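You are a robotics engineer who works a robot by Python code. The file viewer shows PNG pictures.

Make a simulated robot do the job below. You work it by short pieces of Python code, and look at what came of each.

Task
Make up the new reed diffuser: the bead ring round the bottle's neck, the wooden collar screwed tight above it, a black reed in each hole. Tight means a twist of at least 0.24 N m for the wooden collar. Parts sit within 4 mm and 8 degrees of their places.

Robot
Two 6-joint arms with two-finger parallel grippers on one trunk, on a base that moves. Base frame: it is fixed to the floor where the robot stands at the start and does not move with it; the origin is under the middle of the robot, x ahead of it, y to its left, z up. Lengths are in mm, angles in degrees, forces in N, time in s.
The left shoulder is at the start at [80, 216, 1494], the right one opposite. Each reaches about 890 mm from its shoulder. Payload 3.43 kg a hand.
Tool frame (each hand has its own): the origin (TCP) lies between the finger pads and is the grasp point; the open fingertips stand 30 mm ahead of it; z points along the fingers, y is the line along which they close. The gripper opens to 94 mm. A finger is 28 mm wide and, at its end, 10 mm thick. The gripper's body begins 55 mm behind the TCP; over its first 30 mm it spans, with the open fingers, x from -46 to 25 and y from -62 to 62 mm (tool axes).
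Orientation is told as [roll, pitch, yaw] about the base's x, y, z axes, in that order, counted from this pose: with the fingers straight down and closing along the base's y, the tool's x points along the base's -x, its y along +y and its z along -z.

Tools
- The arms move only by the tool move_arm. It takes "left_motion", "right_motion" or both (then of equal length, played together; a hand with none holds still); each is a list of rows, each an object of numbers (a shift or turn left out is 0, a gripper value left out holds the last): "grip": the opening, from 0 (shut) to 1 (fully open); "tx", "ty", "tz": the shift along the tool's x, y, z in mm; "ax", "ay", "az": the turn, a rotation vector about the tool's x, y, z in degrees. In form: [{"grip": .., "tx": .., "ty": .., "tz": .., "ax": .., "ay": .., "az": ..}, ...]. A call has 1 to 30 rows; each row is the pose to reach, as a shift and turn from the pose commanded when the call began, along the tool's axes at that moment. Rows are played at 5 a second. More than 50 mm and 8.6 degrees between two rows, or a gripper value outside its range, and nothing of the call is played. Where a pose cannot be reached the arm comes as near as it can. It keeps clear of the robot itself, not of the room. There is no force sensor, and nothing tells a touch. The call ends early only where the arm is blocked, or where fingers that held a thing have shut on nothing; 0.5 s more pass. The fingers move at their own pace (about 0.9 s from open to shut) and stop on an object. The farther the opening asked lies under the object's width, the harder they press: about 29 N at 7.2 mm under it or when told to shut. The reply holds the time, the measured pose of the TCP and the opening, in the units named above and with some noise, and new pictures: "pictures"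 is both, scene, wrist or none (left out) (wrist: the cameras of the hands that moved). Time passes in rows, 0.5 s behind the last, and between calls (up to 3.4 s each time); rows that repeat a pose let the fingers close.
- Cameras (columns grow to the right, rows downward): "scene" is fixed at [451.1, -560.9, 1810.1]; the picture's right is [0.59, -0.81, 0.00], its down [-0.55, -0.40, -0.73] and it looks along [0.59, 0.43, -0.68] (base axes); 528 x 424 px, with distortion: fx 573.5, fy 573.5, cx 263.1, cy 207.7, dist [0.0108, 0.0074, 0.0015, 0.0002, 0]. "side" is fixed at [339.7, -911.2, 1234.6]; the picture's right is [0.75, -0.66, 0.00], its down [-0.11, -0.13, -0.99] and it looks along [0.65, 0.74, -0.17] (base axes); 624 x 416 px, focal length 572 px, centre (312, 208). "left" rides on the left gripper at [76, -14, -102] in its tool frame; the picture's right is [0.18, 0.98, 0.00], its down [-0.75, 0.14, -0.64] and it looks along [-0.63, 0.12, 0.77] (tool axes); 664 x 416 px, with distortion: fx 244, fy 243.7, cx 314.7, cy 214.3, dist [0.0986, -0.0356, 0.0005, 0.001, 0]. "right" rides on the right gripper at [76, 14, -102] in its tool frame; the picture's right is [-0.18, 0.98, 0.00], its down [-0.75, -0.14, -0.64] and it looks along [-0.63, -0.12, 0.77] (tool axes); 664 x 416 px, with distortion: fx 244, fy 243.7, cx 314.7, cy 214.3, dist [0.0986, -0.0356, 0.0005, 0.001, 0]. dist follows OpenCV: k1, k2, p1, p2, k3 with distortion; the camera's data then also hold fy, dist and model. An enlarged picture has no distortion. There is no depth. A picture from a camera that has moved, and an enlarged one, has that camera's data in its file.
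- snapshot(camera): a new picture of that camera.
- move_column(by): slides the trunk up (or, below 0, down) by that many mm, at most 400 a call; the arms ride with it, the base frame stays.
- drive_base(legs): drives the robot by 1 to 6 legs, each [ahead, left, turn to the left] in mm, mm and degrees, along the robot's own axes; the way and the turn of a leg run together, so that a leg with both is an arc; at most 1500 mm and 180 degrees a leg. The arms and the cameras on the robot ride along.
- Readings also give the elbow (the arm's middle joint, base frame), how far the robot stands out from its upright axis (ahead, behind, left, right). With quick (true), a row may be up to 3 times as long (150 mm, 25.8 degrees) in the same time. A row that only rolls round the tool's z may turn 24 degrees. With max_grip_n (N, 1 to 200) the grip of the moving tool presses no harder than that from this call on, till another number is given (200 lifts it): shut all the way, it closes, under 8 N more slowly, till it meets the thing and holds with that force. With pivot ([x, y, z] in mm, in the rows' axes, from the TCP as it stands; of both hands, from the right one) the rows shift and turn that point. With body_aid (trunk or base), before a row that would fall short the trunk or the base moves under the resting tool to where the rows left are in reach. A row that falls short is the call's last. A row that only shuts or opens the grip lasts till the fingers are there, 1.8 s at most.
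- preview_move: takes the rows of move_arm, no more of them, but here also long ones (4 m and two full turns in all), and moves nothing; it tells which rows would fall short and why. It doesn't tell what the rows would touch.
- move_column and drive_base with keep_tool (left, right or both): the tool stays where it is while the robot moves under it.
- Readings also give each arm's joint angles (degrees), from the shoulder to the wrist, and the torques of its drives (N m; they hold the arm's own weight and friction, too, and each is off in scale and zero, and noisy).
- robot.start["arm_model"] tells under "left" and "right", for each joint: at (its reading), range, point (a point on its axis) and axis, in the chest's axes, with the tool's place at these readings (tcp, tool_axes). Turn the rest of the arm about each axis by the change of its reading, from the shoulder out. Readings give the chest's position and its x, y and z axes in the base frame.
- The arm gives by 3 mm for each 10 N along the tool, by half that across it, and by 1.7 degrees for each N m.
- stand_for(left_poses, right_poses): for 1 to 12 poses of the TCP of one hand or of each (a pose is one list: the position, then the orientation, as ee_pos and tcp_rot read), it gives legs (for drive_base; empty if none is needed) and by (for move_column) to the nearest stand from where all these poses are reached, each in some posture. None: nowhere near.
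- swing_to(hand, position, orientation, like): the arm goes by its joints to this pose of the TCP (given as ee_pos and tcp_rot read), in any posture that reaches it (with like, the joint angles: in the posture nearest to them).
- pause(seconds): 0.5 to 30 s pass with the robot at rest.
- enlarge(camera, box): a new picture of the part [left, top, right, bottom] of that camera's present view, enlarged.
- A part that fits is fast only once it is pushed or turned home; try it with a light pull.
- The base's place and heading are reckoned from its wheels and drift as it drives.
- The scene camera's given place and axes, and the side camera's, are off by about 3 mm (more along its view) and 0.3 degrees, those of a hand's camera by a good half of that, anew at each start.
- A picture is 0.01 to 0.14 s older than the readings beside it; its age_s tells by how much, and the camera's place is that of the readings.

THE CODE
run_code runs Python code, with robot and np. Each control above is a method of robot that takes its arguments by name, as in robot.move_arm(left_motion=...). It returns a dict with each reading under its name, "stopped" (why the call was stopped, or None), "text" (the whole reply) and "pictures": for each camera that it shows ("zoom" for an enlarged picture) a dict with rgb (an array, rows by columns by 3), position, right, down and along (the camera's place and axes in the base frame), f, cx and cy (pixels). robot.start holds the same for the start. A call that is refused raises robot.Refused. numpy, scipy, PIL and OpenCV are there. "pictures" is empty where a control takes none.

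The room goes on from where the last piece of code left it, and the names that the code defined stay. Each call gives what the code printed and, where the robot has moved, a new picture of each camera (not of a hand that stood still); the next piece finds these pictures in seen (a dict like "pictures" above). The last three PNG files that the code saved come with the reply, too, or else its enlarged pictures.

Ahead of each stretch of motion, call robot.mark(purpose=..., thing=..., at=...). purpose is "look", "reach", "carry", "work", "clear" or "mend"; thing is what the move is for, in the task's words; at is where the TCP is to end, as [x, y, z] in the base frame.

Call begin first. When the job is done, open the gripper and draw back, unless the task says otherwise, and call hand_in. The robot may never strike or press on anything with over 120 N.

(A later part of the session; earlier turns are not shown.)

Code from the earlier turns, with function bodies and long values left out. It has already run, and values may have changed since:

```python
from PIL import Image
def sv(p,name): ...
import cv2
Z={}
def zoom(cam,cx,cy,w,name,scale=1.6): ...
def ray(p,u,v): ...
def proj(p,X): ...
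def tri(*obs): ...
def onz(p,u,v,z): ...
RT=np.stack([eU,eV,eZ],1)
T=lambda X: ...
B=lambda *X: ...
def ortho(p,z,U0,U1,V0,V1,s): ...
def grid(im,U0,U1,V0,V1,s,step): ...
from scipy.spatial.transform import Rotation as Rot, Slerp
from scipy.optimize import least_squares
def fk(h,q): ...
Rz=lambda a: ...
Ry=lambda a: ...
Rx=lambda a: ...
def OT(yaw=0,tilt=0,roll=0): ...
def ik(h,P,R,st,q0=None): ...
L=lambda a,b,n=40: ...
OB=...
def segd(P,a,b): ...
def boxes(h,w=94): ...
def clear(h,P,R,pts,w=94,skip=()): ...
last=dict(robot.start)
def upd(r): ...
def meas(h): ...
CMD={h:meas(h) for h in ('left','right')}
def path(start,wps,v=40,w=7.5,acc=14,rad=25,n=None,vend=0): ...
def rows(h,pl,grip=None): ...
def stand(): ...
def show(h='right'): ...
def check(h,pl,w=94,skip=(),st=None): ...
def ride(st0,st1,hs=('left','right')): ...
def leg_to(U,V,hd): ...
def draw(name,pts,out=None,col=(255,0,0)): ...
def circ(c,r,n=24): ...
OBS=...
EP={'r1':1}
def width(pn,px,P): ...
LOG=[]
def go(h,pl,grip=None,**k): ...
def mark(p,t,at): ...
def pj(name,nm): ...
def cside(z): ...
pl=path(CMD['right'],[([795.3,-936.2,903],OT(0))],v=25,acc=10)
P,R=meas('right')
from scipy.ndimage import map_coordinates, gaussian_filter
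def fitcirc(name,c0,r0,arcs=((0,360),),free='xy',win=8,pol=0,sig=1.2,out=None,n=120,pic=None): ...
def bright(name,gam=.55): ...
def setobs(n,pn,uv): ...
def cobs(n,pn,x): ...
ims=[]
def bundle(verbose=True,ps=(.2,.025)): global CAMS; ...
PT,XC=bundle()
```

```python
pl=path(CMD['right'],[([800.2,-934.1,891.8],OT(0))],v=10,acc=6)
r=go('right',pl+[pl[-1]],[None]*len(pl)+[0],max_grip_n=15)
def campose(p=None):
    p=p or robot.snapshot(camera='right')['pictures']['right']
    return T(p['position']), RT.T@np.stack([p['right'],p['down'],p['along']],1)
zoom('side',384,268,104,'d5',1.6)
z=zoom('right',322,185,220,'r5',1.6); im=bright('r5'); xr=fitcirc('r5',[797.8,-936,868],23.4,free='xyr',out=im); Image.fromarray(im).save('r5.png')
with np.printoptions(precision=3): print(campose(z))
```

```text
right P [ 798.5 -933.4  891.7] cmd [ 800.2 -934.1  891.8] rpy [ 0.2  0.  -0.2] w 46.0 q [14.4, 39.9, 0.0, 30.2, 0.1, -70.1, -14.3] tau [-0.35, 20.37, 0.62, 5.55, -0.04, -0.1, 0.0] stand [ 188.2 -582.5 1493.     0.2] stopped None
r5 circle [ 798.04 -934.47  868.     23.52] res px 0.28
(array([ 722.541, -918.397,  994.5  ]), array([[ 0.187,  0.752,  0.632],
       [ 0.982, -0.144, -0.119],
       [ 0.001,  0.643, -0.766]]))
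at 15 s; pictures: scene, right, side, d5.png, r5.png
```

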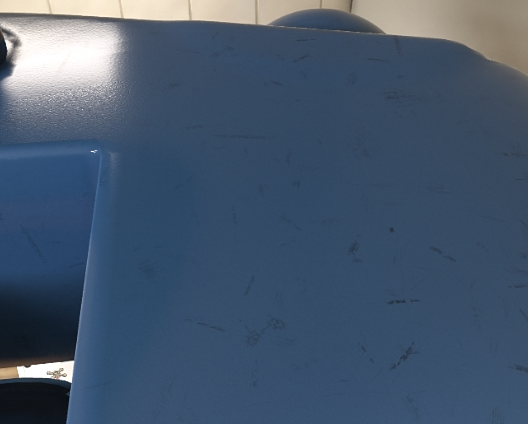

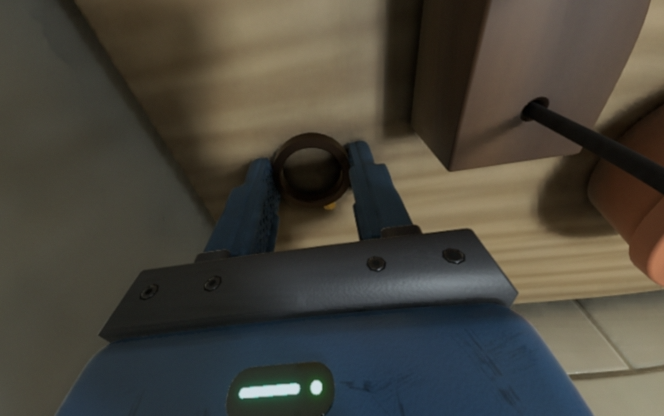

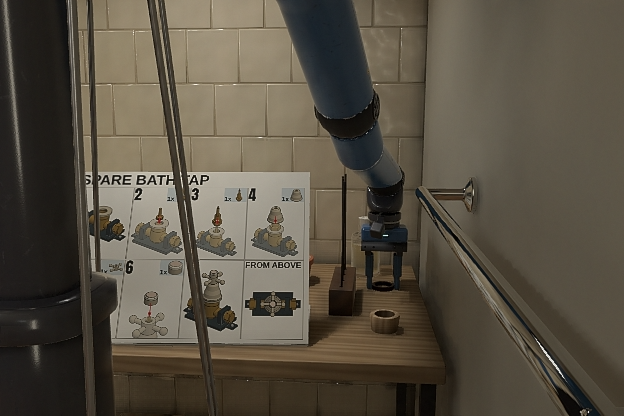

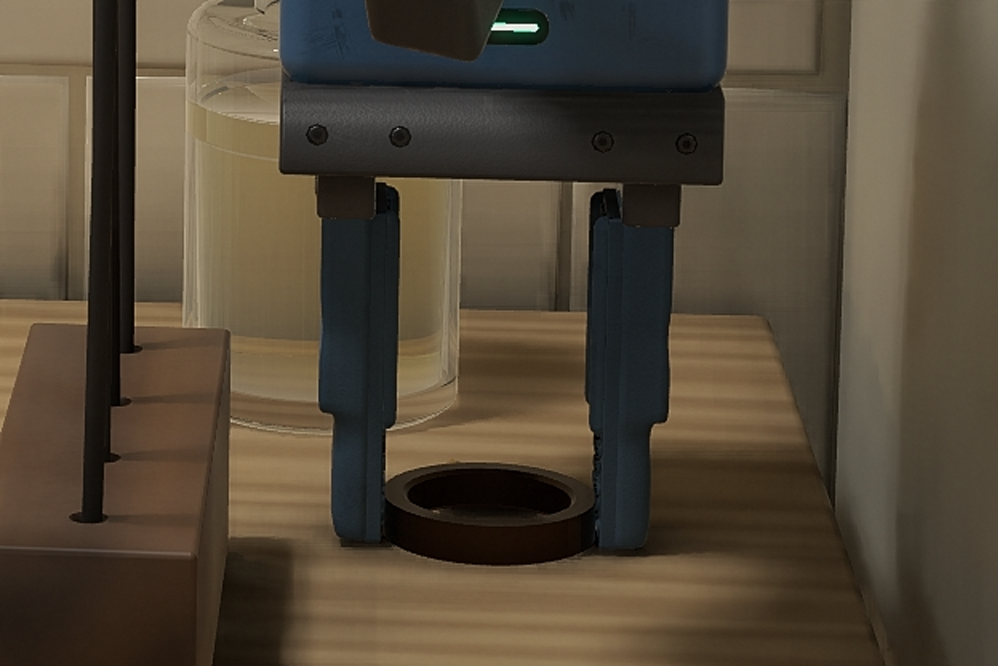

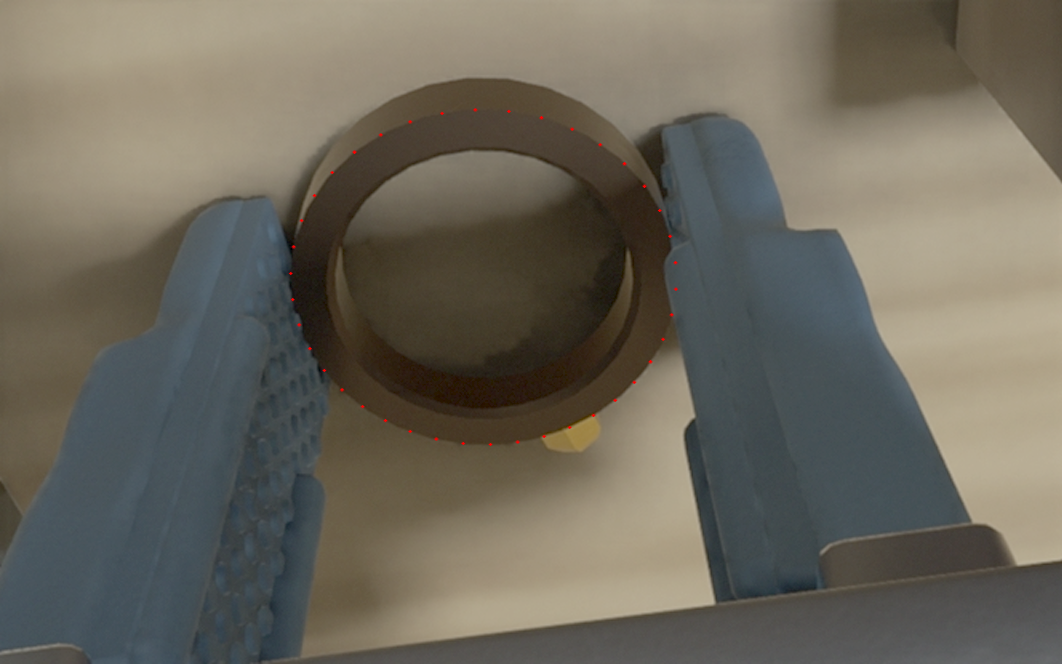

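```python
C,A=campose(Z['r5']); ring_c=A.T@(xr[:3]-C)
mark('carry','bead ring',[898,-897.6,989])
pl=path(CMD['right'],[([800.2,-935,1000],OT(0)),([822,-928,1045],OT(0))],rad=30); check('right',pl,46)
print(robot.preview_move(right_motion=rows('right',pl))['text'])
r=go('right',pl)
if not r['stopped'] and last['right_grip_width']>44:
    st0=stand(); m0=campose()
    r=upd(robot.drive_base(legs=[[42,0,0]])); m1=campose(); dR=m1[1]@m0[1].T
    print(m1[0]-m0[0],Rot.from_matrix(dR).as_rotvec(degrees=True))
    for h in CMD: CMD[h]=(CMD[h][0]+np.r_[(m1[0]-m0[0])[:2],0],CMD[h][1])
    show()
z=zoom('right',340,200,300,'r6',1.6)
```

```text
[ 800.2 -934.2  898.8] [ 14.6  39.2   0.   33.1  -0.  -72.3 -14.4] 0.0 [('reeds/fore', 13), ('bottle/body', 16), ('reeds/elb', 22)]
[ 800.2 -934.3  918.8] [ 14.6  36.5   0.   41.9  -0.  -78.4 -14.4] 0.0 [('reeds/fore', 15), ('reeds/elb', 23), ('bottle/body', 25)]
[ 800.2 -934.6  951.8] [ 14.6  34.2   0.   52.   -0.  -86.3 -14.4] 0.0 [('reeds/fore', 23), ('reeds/body', 27), ('reeds/elb', 28)]
[ 801.3 -934.6  990.2] [ 14.6  33.4   0.   60.3  -0.  -93.8 -14.4] 0.0 [('reeds/body', 27), ('reeds/elb', 36), ('reeds/cam', 37)]
[ 810.4 -931.7 1020.9] [ 14.1  35.1   0.   63.   -0.  -98.1 -13.9] 0.0 [('reeds/body', 29), ('reeds/cam', 34), ('reeds/elb', 43)]
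[ 819.  -929.  1038.8] [  13.6   36.8    0.    63.2   -0.  -100.   -13.4] 0.0 [('reeds/body', 34), ('reeds/cam', 35), ('reeds/elb', 49)]
[ 822. -928. 1045.] [  13.4   37.4    0.    63.2   -0.  -100.6  -13.2] 0.0 [('reeds/body', 36), ('reeds/cam', 37), ('reeds/elb', 52)]
every row is in reach
right P [ 818.6 -927.  1044.8] cmd [ 822. -928. 1045.] rpy [ 0.2  0.  -0.2] w 46.0 q [13.3, 36.7, 0.0, 64.3, 0.1, -101.1, -13.0] tau [-0.4, 21.48, 0.43, 6.29, 0.0, -0.02, 0.01] stand [ 188.4 -582.5 1493.     0.2] stopped None
[45.9  2.1 -3. ] [ 0.   0.2 -0.1]
right P [ 864.4 -927.1 1042.6] cmd [ 867.9 -925.9 1045. ] rpy [ 0.1  0.1 -0.1] w 46.0 q [13.3, 36.8, 0.0, 64.2, 0.1, -101.0, -13.0] tau [-0.22, 21.55, 0.58, 6.27, -0.07, -0.13, -0.01] stand [ 235.3 -582.  1492.7    0.3] stopped None
at 18 s; pictures: scene, right, left, side, r6.png
```

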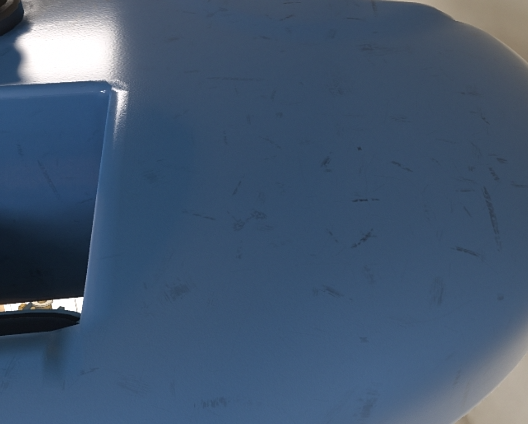

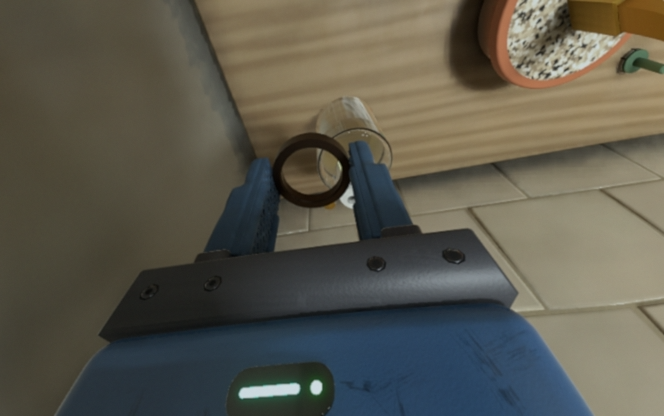

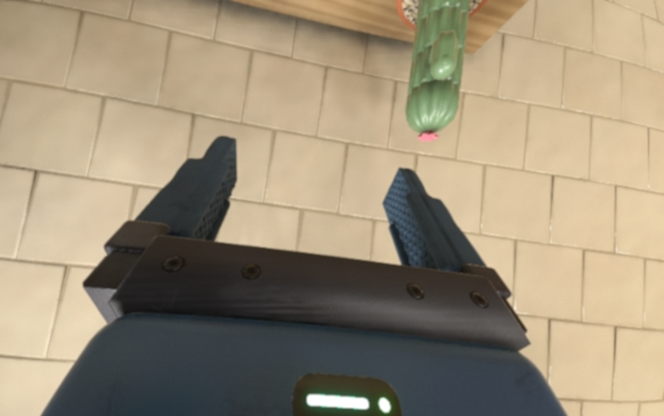

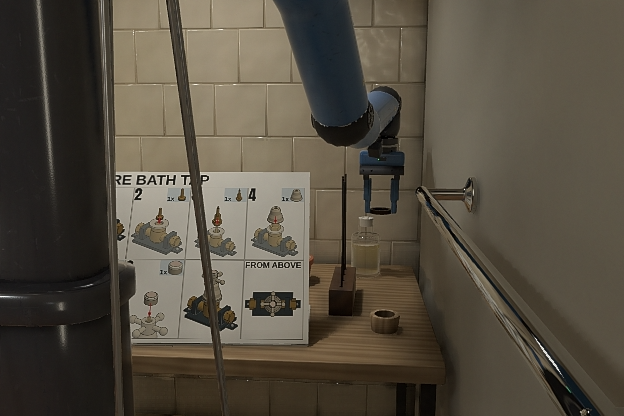

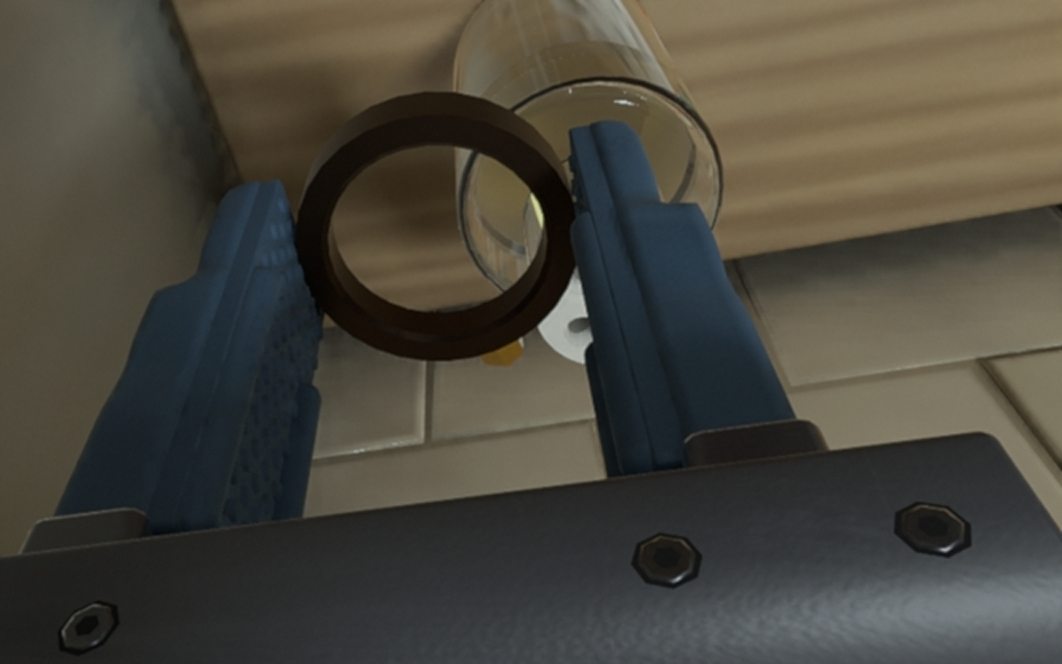

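```python
C,A=campose(); now=C+A@ring_c; print('ring top now',now); pj('r6',['hFR']); print(T(onz('r6',578,325,991.7)),PT['hFR'])
tgt=PT['cap']+[0,0,9+7]
pl=path(CMD['right'],[(CMD['right'][0]+tgt-now,OT(0))],v=20,acc=8); check('right',pl[-1:],46)
r=go('right',pl)
z=zoom('right',315,165,160,'r7',1.6); C,A=campose(z); now=C+A@ring_c; print(now)
im=bright('r7'); xr=fitcirc('r7',now,23.5,free='xyr',out=im)
for u,v in proj(z,circ(PT['cap'],17.1)@RT.T): cv2.circle(im,(int(u),int(v)),2,(0,255,0),-1)
Image.fromarray(im).save('r7.png')
zoom('side',366,215,72,'d7',1.6)
```

```text
ring top now [ 864.1 -926.7 1017.7]
{'hFR': [574.0, 332.0]}
[ 903.2 -903.9  991.7] [ 904.7 -905.   992. ]
[ 902.  -896.8 1035. ] [  9.9  43.2   0.   51.   -0.  -94.1  -9.6] 0.0 [('reeds/cam', 31), ('bottle/f2', 32), ('bottle/f1', 37)]
right P [ 896.2 -899.5 1033.4] cmd [ 902.  -896.8 1035. ] rpy [ 0.1  0.  -0.1] w 46.0 q [9.8, 42.9, 0.0, 51.3, 0.1, -94.2, -9.6] tau [-0.43, 22.63, 0.5, 6.68, 0.05, -0.1, 0.0] stand [ 231.1 -581.4 1493.9    0.3] stopped None
[ 895.8 -899.3 1010.6]
r7 circle [ 895.77 -899.26 1010.59   23.48] res px 0.19
at 20 s; pictures: scene, right, side, r7.png, d7.png
```

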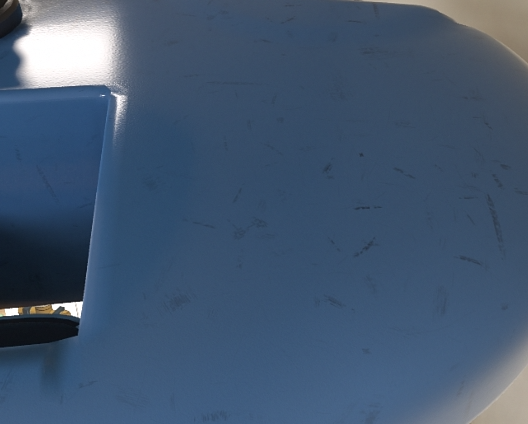

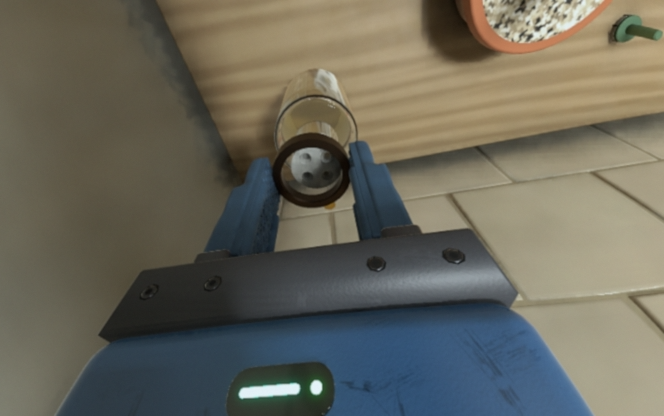

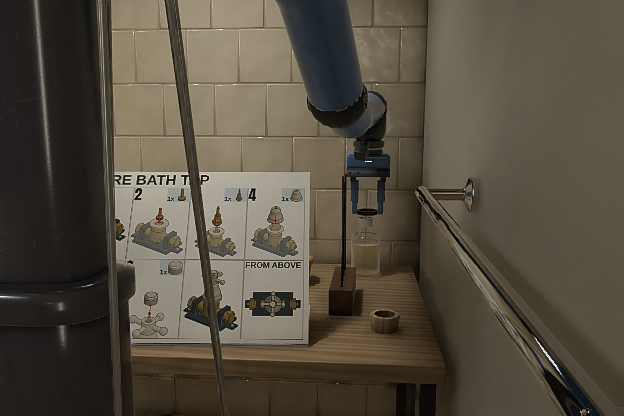

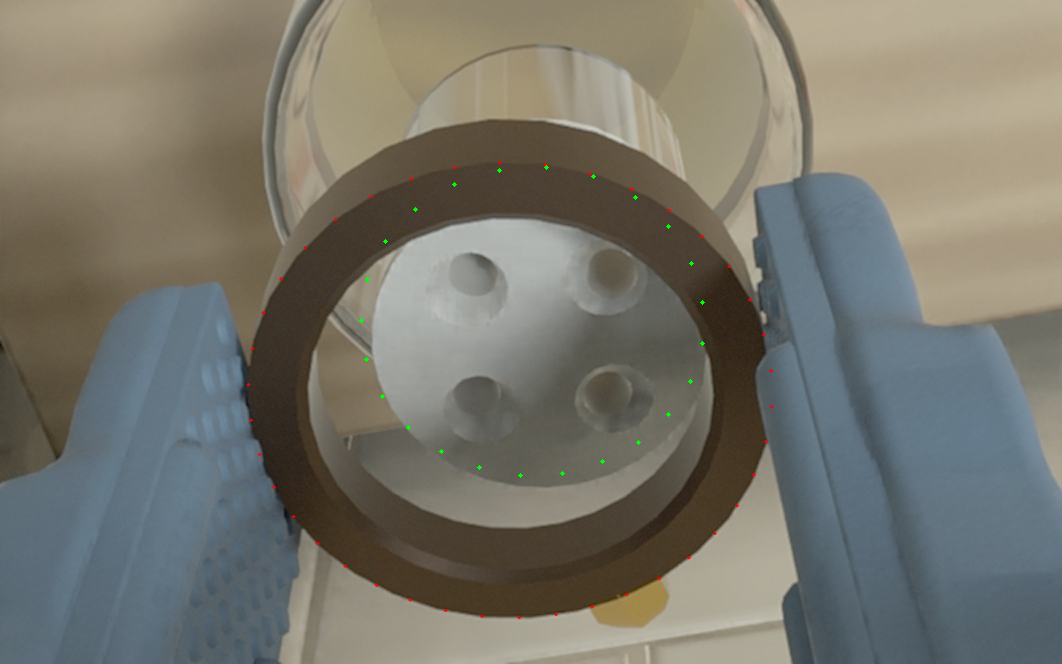

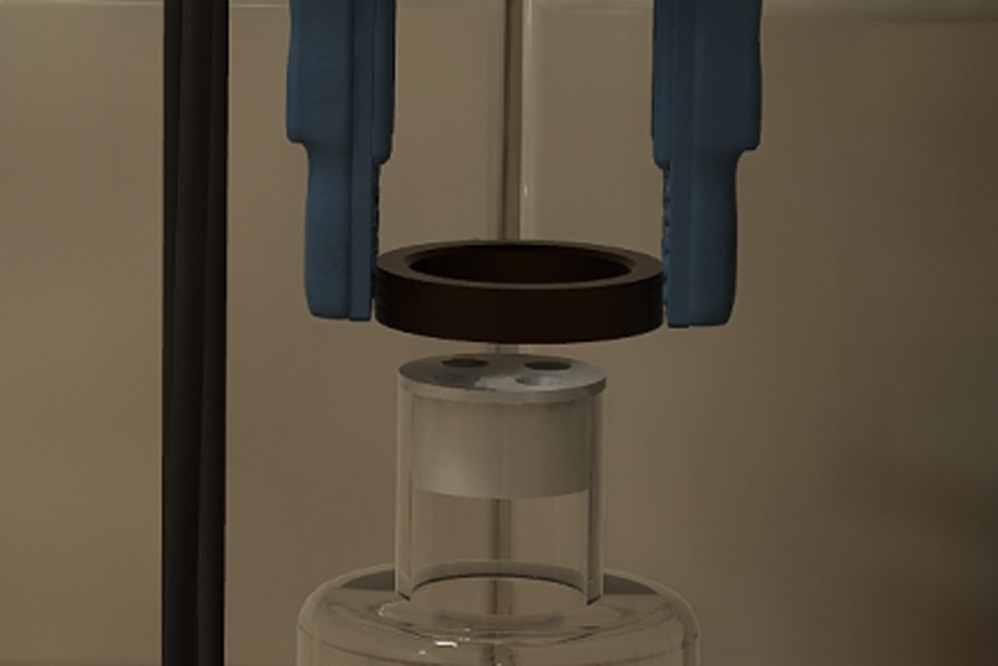

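```python
H=np.array([T(onz('r7',*uv,991.7)) for uv in [(468,290),(604,279),(481,409),(615,399)]]); print(H,H.mean(0),H.mean(0)-now)
z=zoom('right',315,165,160,'r7b',1.6); C,A=campose(z); now=C+A@ring_c; print(now)
im=bright('r7b'); xc=fitcirc('r7b',H.mean(0),17.05,arcs=((-105,60),),free='xyz',out=im,win=6); xc=fitcirc('r7b',H.mean(0),17.05,arcs=((-105,60),),free='xy',win=6); Image.fromarray(im).save('r7b.png'); print(xc[:3]-now)
zoom('side',366,215,72,'d7b',1.6)
```

```text
[[ 892.5 -903.   991.7]
 [ 893.8 -889.7  991.7]
 [ 906.  -904.5  991.7]
 [ 907.4 -890.7  991.7]] [ 899.9 -897.   991.7] [  4.2   2.3 -18.9]
[ 895.8 -899.3 1010.6]
r7b circle [ 899.67 -896.96  991.9    17.05] res px 0.13
r7b circle [ 899.8  -897.    991.7    17.05] res px 0.16
[  4.    2.3 -18.9]
at 20 s; pictures: r7b.png, d7b.png
```

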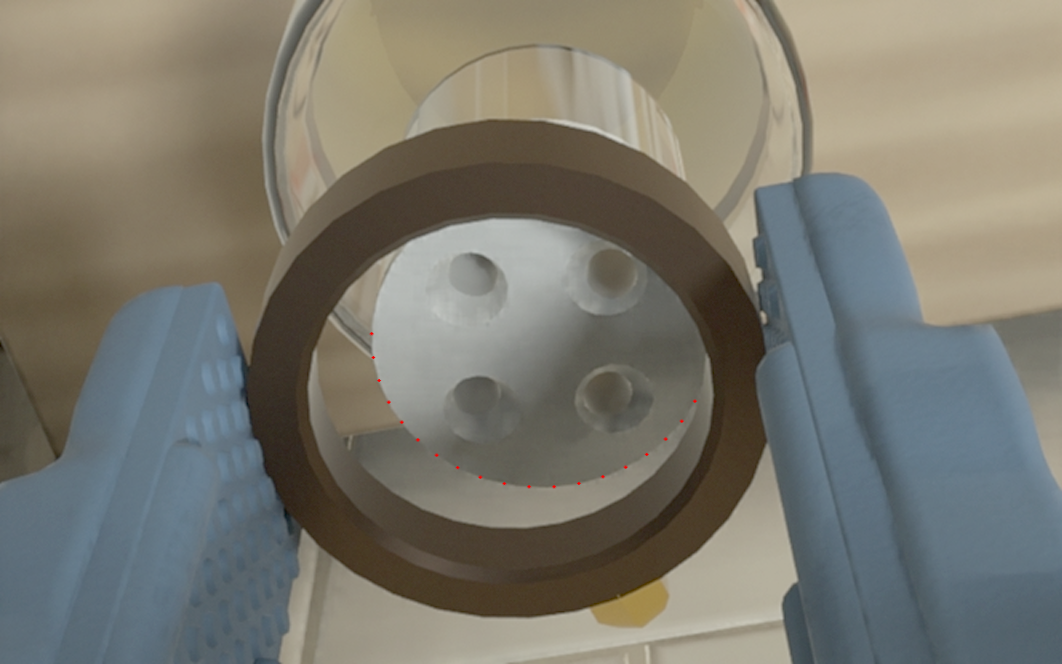

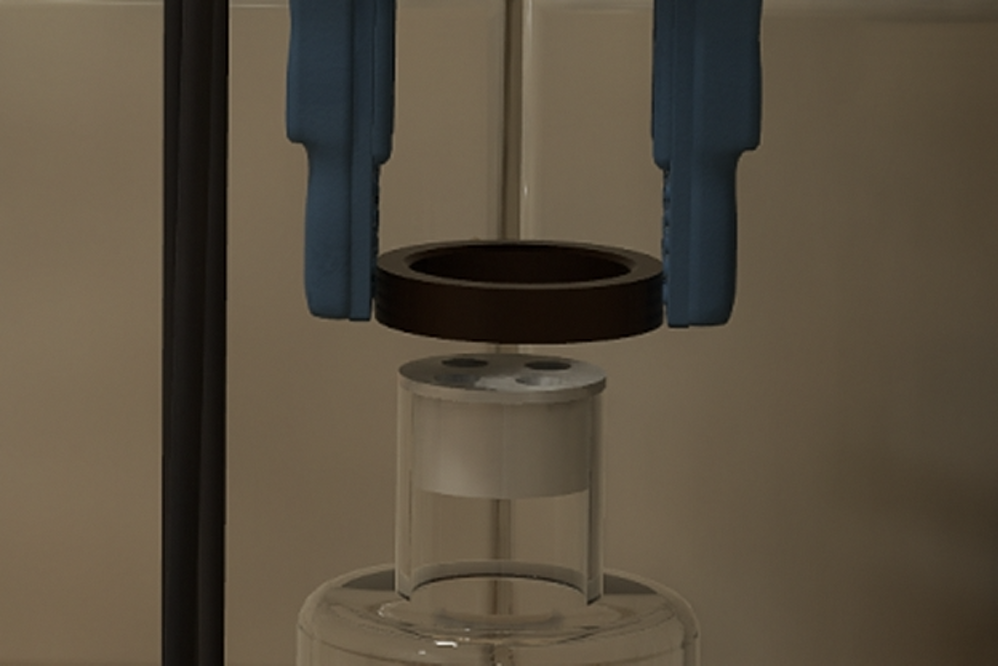

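```python
CAP=np.array([899.8,-897.0,991.7])
def rel(d,h='right',**k): return path(CMD[h],[(CMD[h][0]+np.array(d,float),CMD[h][1])],**k)
r=go('right',rel([4,2.3,-8],v=8,acc=5))
z=zoom('right',315,165,160,'r8',1.4); C,A=campose(z); now=C+A@ring_c; print(now,CAP-now)
im=bright('r8'); xc=fitcirc('r8',CAP,17.05,arcs=((-105,50),),free='xy',out=im,win=6); Image.fromarray(im).save('r8.png'); print(xc[:3]-now)
zoom('side',366,215,72,'d8',1.3)
```

```text
right P [ 900.8 -896.9 1027.1] cmd [ 906.  -894.5 1027. ] rpy [ 0.1  0.  -0.1] w 46.0 q [9.5, 44.1, 0.0, 47.7, 0.1, -91.7, -9.3] tau [-0.16, 23.46, 0.53, 6.16, -0.03, -0.13, -0.04] stand [ 230.5 -581.4 1493.9    0.3] stopped None
[ 899.3 -897.5 1002.6] [  0.5   0.5 -10.9]
r8 circle [ 899.06 -897.24  991.7    17.05] res px 0.15
[ -0.3   0.2 -10.9]
at 21 s; pictures: scene, right, side, r8.png, d8.png
```

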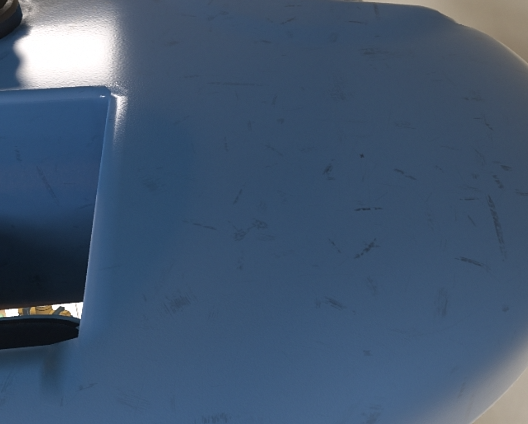

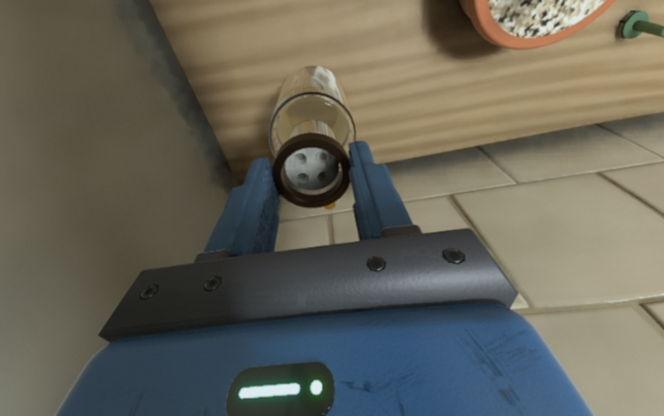

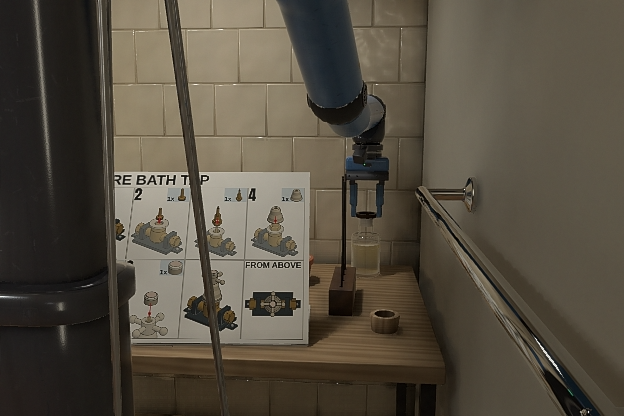

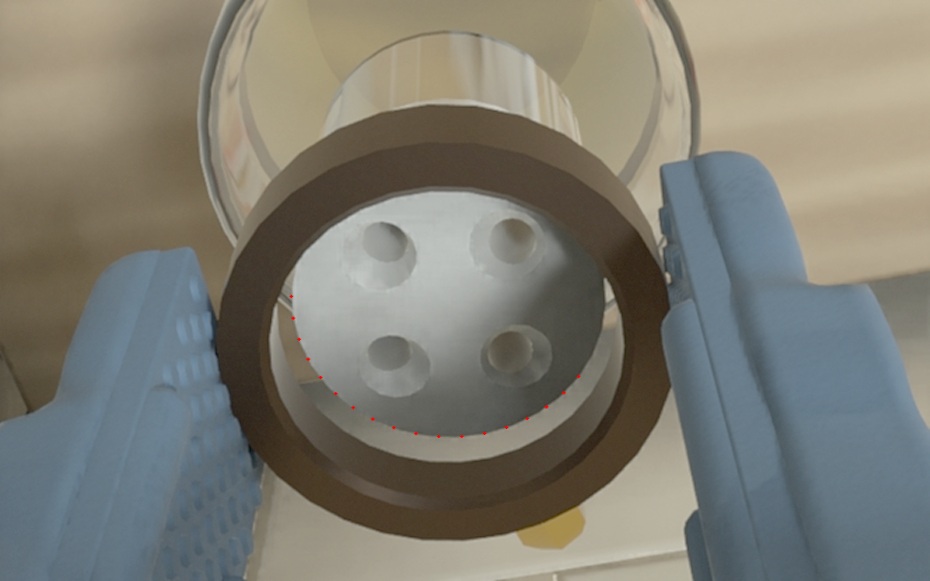

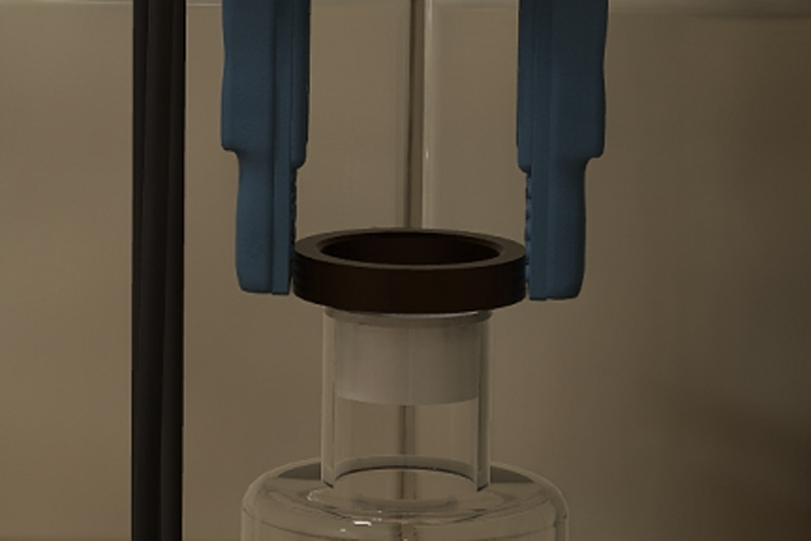

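```python
CMD_neck=CMD['right'][0].copy()
r=go('right',rel([0,0.1,-37.3],v=6,acc=3))
z=zoom('right',315,175,180,'r9',1.4); C,A=campose(z); now=C+A@ring_c; print(now)
zoom('side',366,232,90,'d9',1.6)
```

```text
right P [ 900.7 -894.5  988.6] cmd [ 906.  -894.4  989.7] rpy [ 0.1  0.  -0.1] w 46.0 q [9.4, 45.9, 0.0, 37.5, 0.1, -83.3, -9.2] tau [-0.32, 23.67, 0.5, 5.99, 0.03, -0.05, -0.02] stand [ 230.6 -581.4 1493.9    0.3] stopped None
[ 899.5 -895.6  965. ]
at 23 s; pictures: scene, right, side, r9.png, d9.png
```

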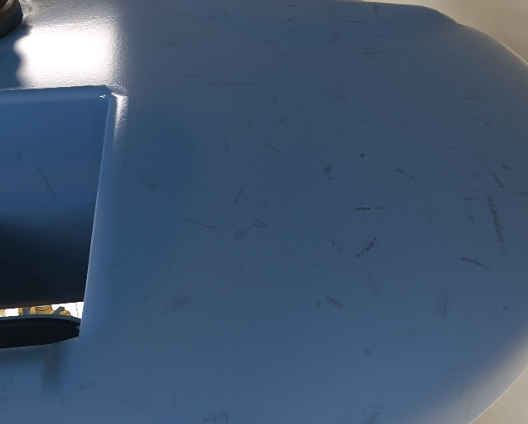

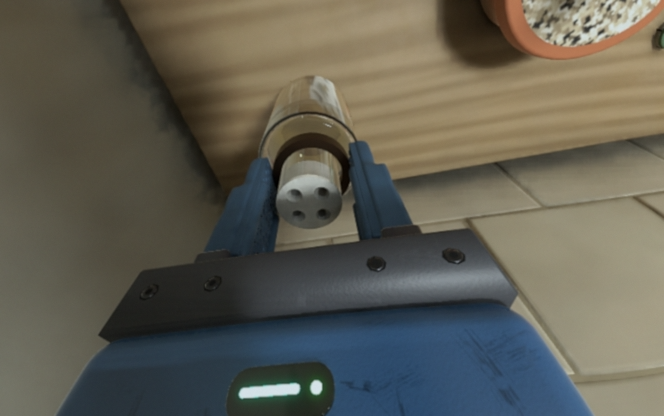

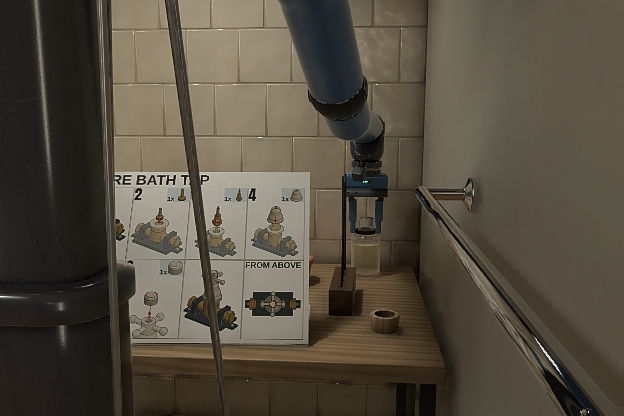

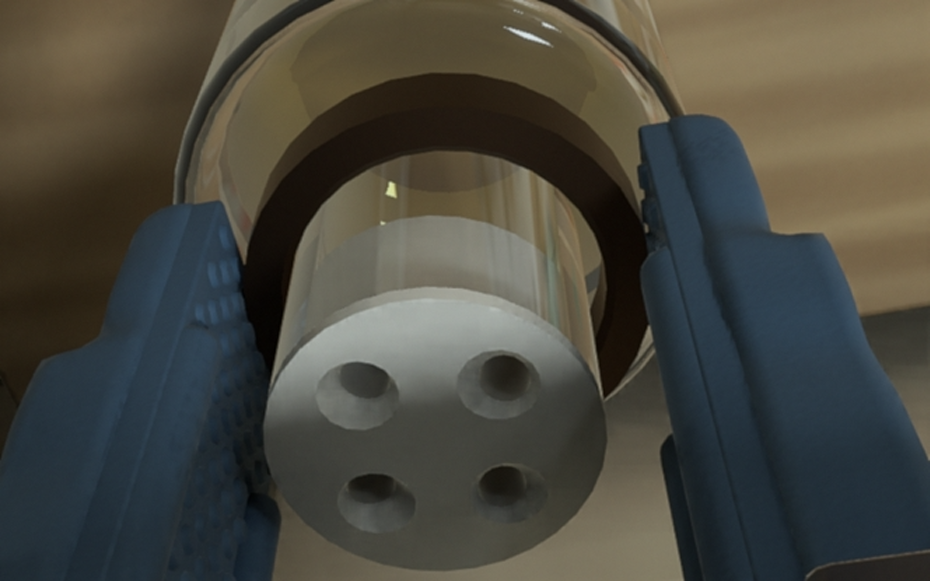

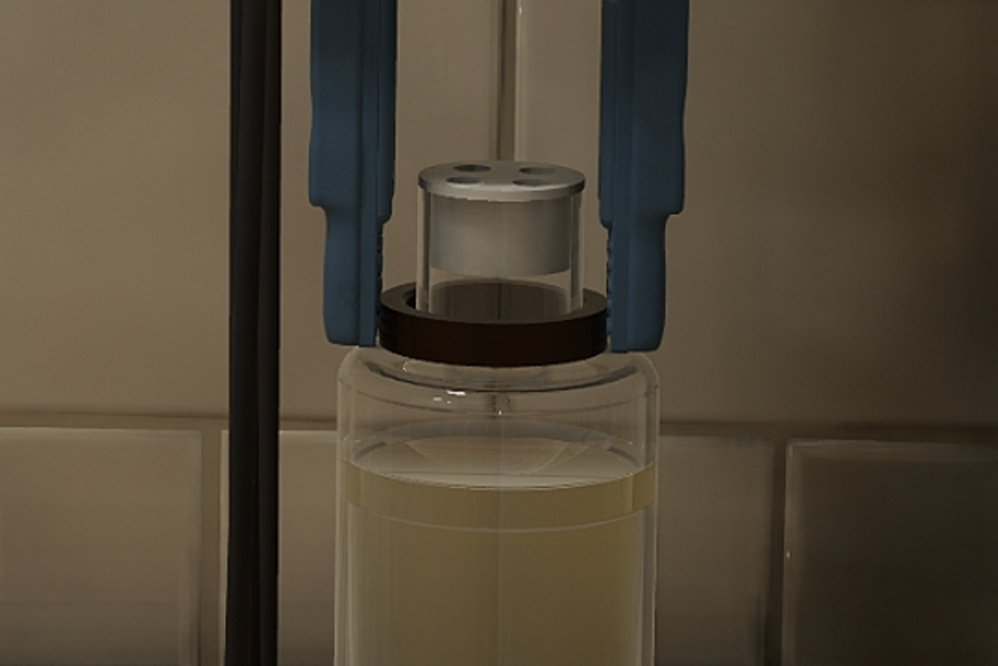

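```python
OFF=np.array([5.5,1.0,0.8])  # commanded minus true
def check(h,pl,w=94,skip=(),st=None):
    q=last[h+'_joint angles']
    for P,R in pl:
        P=P-(OFF if h=='right' else 0); q,e,pts=ik(h,P,R,st or stand(),q); print(P,q,round(e,1),clear(h,P,R,pts,w,skip))
OB['rail']=(L([-250,-967,1125],[412,-969,1125],80),11); OB['card']=(OB['card'][0]+[6,3,3],1)
col=PT['collar']+[1.3,.5,0]; P0=CMD['right'][0]
pl=path(CMD['right'],[(P0+[0,-1,62],OT(0)),([830,-928,1060],OT(0)),([640,-934,1035],OT(0)),([col[0]+OFF[0],col[1]+OFF[1],1000],OT(0)),([col[0]+OFF[0],col[1]+OFF[1],935],OT(0))],rad=22,v=45)
check('right',pl,70,skip=('bottle',)); print(robot.preview_move(right_motion=rows('right',pl))['text'])
```

```text
[ 900.5 -895.5  996.4] [  9.8  45.5   0.   39.4  -0.  -84.9  -9.5] 0.0 [('reeds/cam', 28), ('wallB/body', 51), ('wallB/fore', 52)]
[ 900.5 -895.9 1017.2] [  9.9  44.4   0.   45.2  -0.  -89.6  -9.6] 0.0 [('reeds/cam', 28), ('wallB/body', 51), ('wallB/fore', 52)]
[ 895.2 -898.6 1046.3] [ 10.2  42.7   0.   53.6  -0.  -96.3  -9.9] 0.0 [('reeds/cam', 31), ('wallB/body', 56), ('wallB/fore', 57)]
[ 860.  -913.8 1055.3] [  12.4   36.1    0.    67.2   -0.  -103.3  -12.1] 0.0 [('reeds/cam', 34), ('reeds/elb', 48), ('card/elb', 55)]
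[ 819.  -928.  1057.8] [  14.8   29.6    0.    78.8   -0.  -108.4  -14.5] 0.0 [('reeds/body', 34), ('reeds/elb', 35), ('reeds/f1', 44)]
[ 775.6 -930.5 1052.8] [  16.4   22.8    0.    89.    -0.  -111.8  -16.1] 0.0 [('reeds/body', 21), ('reeds/f1', 24), ('reeds/elb', 37)]
[ 732.  -931.9 1047. ] [  18.1   16.2    0.    97.8   -0.  -114.   -17.8] 0.0 [('reeds/body', 22), ('reeds/f1', 27), ('reeds/cam', 39)]
[ 688.3 -933.3 1041.3] [  20.2    9.7    0.   105.5   -0.  -115.   -19.9] 1.8 [('reeds/body', 26), ('reeds/f1', 28), ('reeds/cam', 37)]
[ 644.9 -934.6 1035. ] [  22.8    3.2    0.   112.3   -0.  -115.   -22.5] 3.6 [('reeds/body', 23), ('reeds/f1', 26), ('reeds/cam', 45)]
[ 604.7 -933.4 1018.5] [  25.3   -3.     0.   116.6   -0.  -113.6  -25. ] 0.0 [('reeds/body', 21), ('reeds/f1', 34), ('reeds/wrist', 49)]
[ 572.  -931.7  994.5] [  27.7   -8.8    0.   117.9   -0.  -109.2  -27.4] 0.0 [('reeds/body', 31), ('rail/cam', 49), ('wallR/body', 52)]
[ 568.1 -931.4  962.6] [  28.   -10.2    0.   113.4   -0.  -103.2  -27.7] 0.0 [('reeds/body', 34), ('rail/cam', 50), ('rail/fore', 50)]
[ 568.1 -931.4  941.7] [ 28.  -10.5   0.  109.9  -0.  -99.5 -27.7] 0.0 [('reeds/body', 34), ('rail/fore', 49), ('wallR/body', 52)]
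[ 568.1 -931.4  934.2] [ 28.  -10.5   0.  108.6  -0.  -98.1 -27.7] 0.0 [('reeds/body', 35), ('rail/fore', 49), ('wallR/body', 52)]
every row is in reach
at 23 s; pictures: scene, side
```

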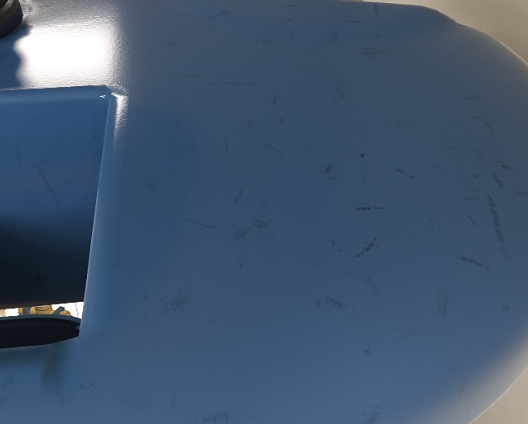

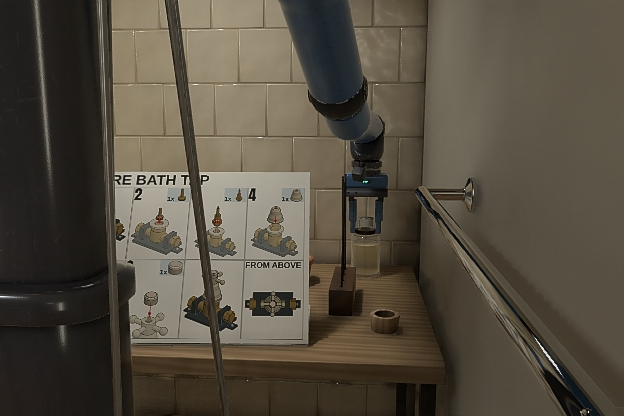

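```python
pl=path(CMD['right'],[(P0+[0,-1,58],OT(0)),([830,-936,1052],OT(0)),([740,-939,1035],OT(0)),([635,-937,1005],OT(0)),([col[0]+OFF[0],col[1]+OFF[1],975],OT(0)),([col[0]+OFF[0],col[1]+OFF[1],932],OT(0))],rad=22,v=45)
def worst(h,pl,w=94,skip=(),st=None):
    q=last[h+'_joint angles']; o=[]
    for P,R in pl:
        P=P-(OFF if h=='right' else 0); q,e,pts=ik(h,P,R,st or stand(),q); o.append((clear(h,P,R,pts,w,skip)[0],e,q))
    c=min((a[0] for a in o),key=lambda x:x[1]); e=max(a[1] for a in o); Q=np.array([a[2] for a in o]); print('rows',len(pl),'worst',c,'ik',round(e,1),'qmin',Q.min(0),'qmax',Q.max(0)); return c[1],e
c,e=worst('right',pl,68,skip=('bottle',))
if c>15 and e<1:
    mark('clear','bead ring',P0-OFF)
    go('right',[CMD['right']],[68],max_grip_n=200)
    mark('reach','wooden collar',[col[0],col[1],898])
    r=go('right',pl)
    z=zoom('right',320,170,200,'r10',1.6); im=bright('r10'); xo=fitcirc('r10',col,17.8,free='xyr',out=im,win=20,pol=1); Image.fromarray(im).save('r10.png')
    C,A=campose(z); print('finger axis',C+A@ring_c)
    zoom('side',378,270,210,'d10',1.8)
```

```text
rows 14 worst ('reeds/body', 25) ik 0.0 qmin [   9.8  -10.5    0.    39.2   -0.  -111.9  -27.7] qmax [ 28.   45.5   0.  114.3  -0.  -84.8  -9.5]
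right P [ 900.9 -894.4  988.4] cmd [ 906.  -894.4  989.7] rpy [ 0.1  0.  -0.1] w 68.2 q [9.4, 46.0, 0.0, 37.1, 0.1, -83.1, -9.2] tau [-0.22, 22.82, 0.55, 6.19, -0.01, -0.1, -0.02] stand [ 230.4 -581.3 1493.9    0.3] stopped None
right P [ 566.3 -930.3  932.1] cmd [ 573.6 -930.4  932. ] rpy [ 0.1  0.  -0.1] w 68.2 q [27.5, -10.8, 0.0, 108.5, 0.1, -97.8, -27.2] tau [-0.38, 5.22, 0.56, 6.47, -0.01, -0.11, -0.01] stand [ 230.5 -582.2 1494.1    0.3] stopped None
r10 circle [ 565.69 -929.69  886.99   17.66] res px 0.2
finger axis [ 566.4 -930.3  908.1]
at 27 s; pictures: scene, right, side, r10.png, d10.png
```

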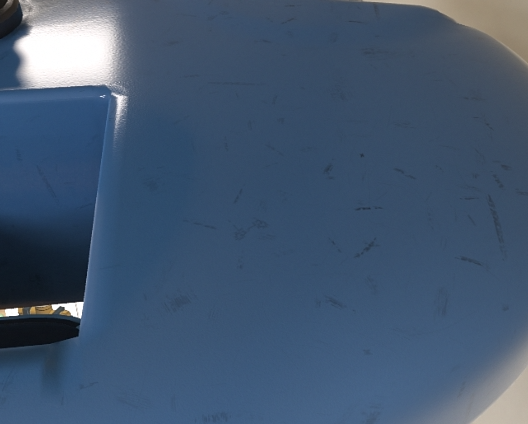

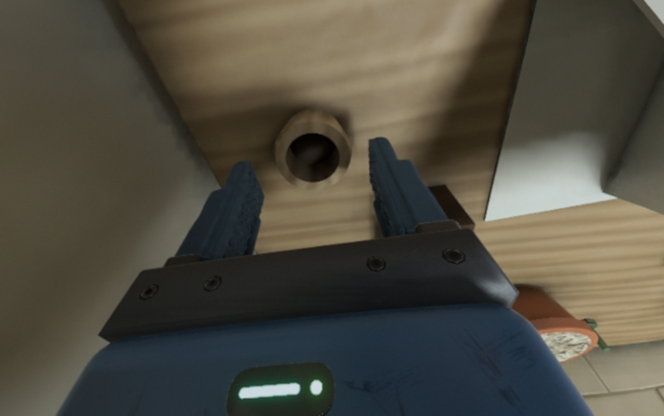

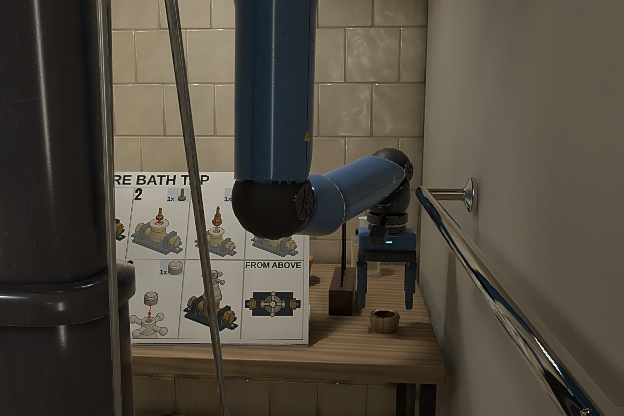

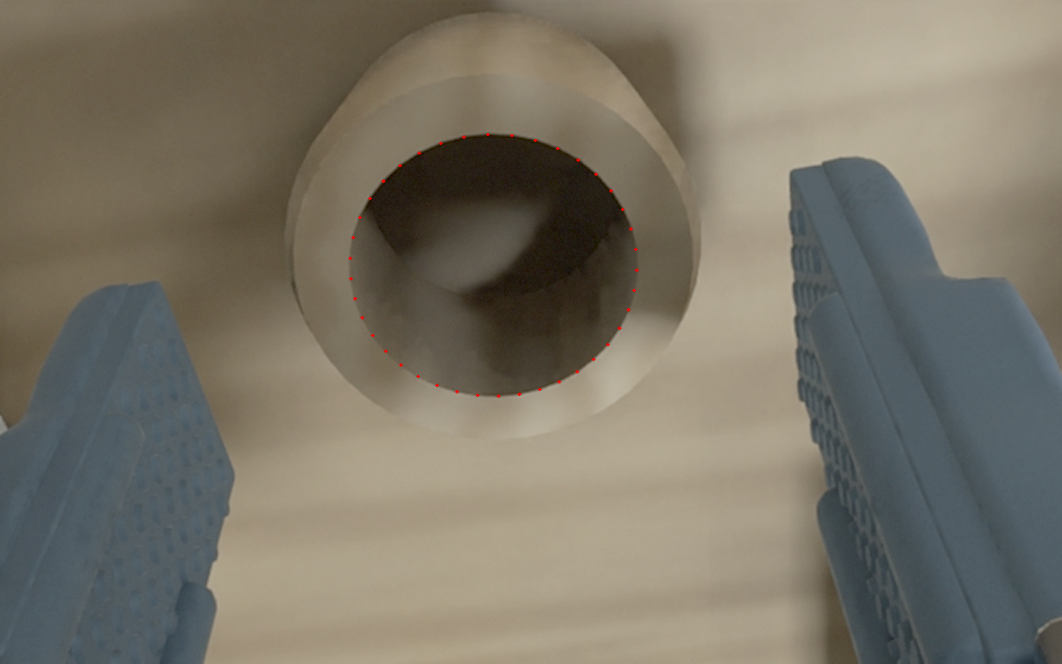

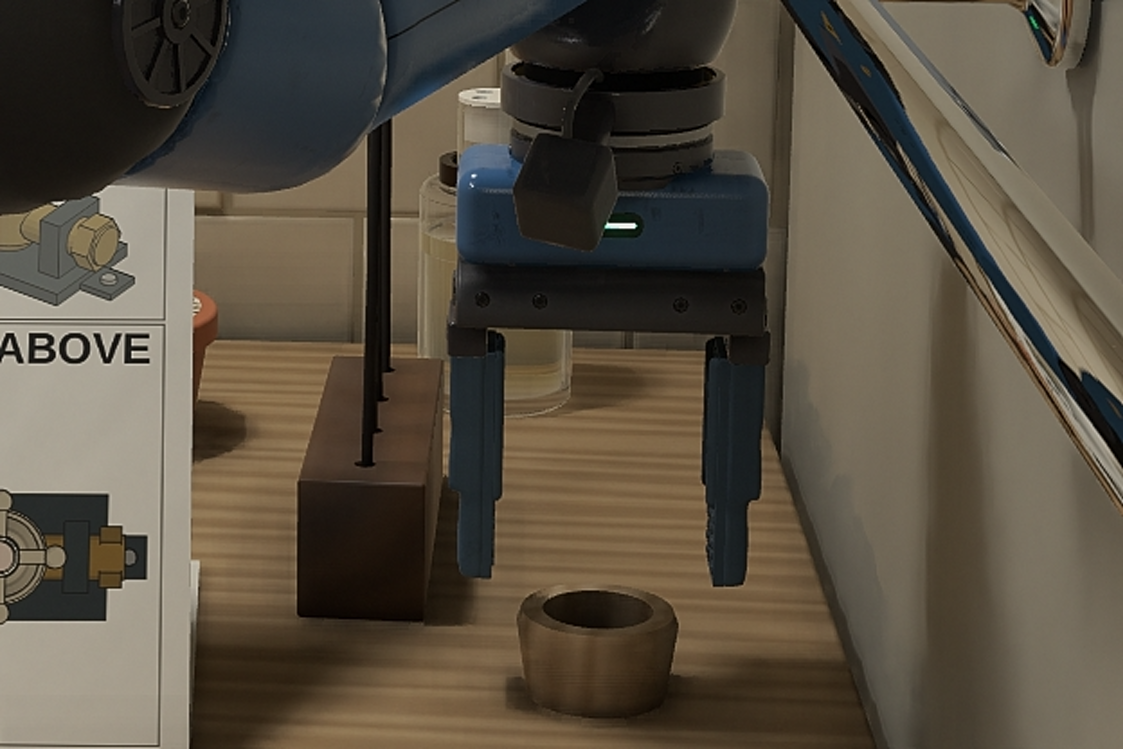

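```python
pl=rel([-0.9,0.5,-33],v=16,acc=8)
r=go('right',pl+[pl[-1]],[None]*len(pl)+[0],max_grip_n=20)
z=zoom('right',315,175,200,'r11',1.6); im=bright('r11'); xo=fitcirc('r11',xo[:3],17.7,free='xyr',out=im,win=14,pol=1); Image.fromarray(im).save('r11.png')
C,A=campose(z); print('finger axis',C+A@ring_c); col_c=A.T@(xo[:3]-C)
zoom('side',385,312,100,'d11',1.4)
```

```text
right P [ 566.9 -930.5  898.3] cmd [ 572.7 -929.9  899. ] rpy [ 0.1  0.1 -0.1] w 50.8 q [27.5, -10.6, 0.0, 102.4, 0.1, -91.9, -27.3] tau [-0.32, 6.29, 0.54, 6.22, -0.04, -0.08, -0.02] stand [ 230.8 -582.4 1494.1    0.3] stopped None
r11 circle [ 564.8  -931.2   886.99   17.56] res px 0.17
finger axis [ 565.5 -931.4  874. ]
at 29 s; pictures: scene, right, side, r11.png, d11.png
```

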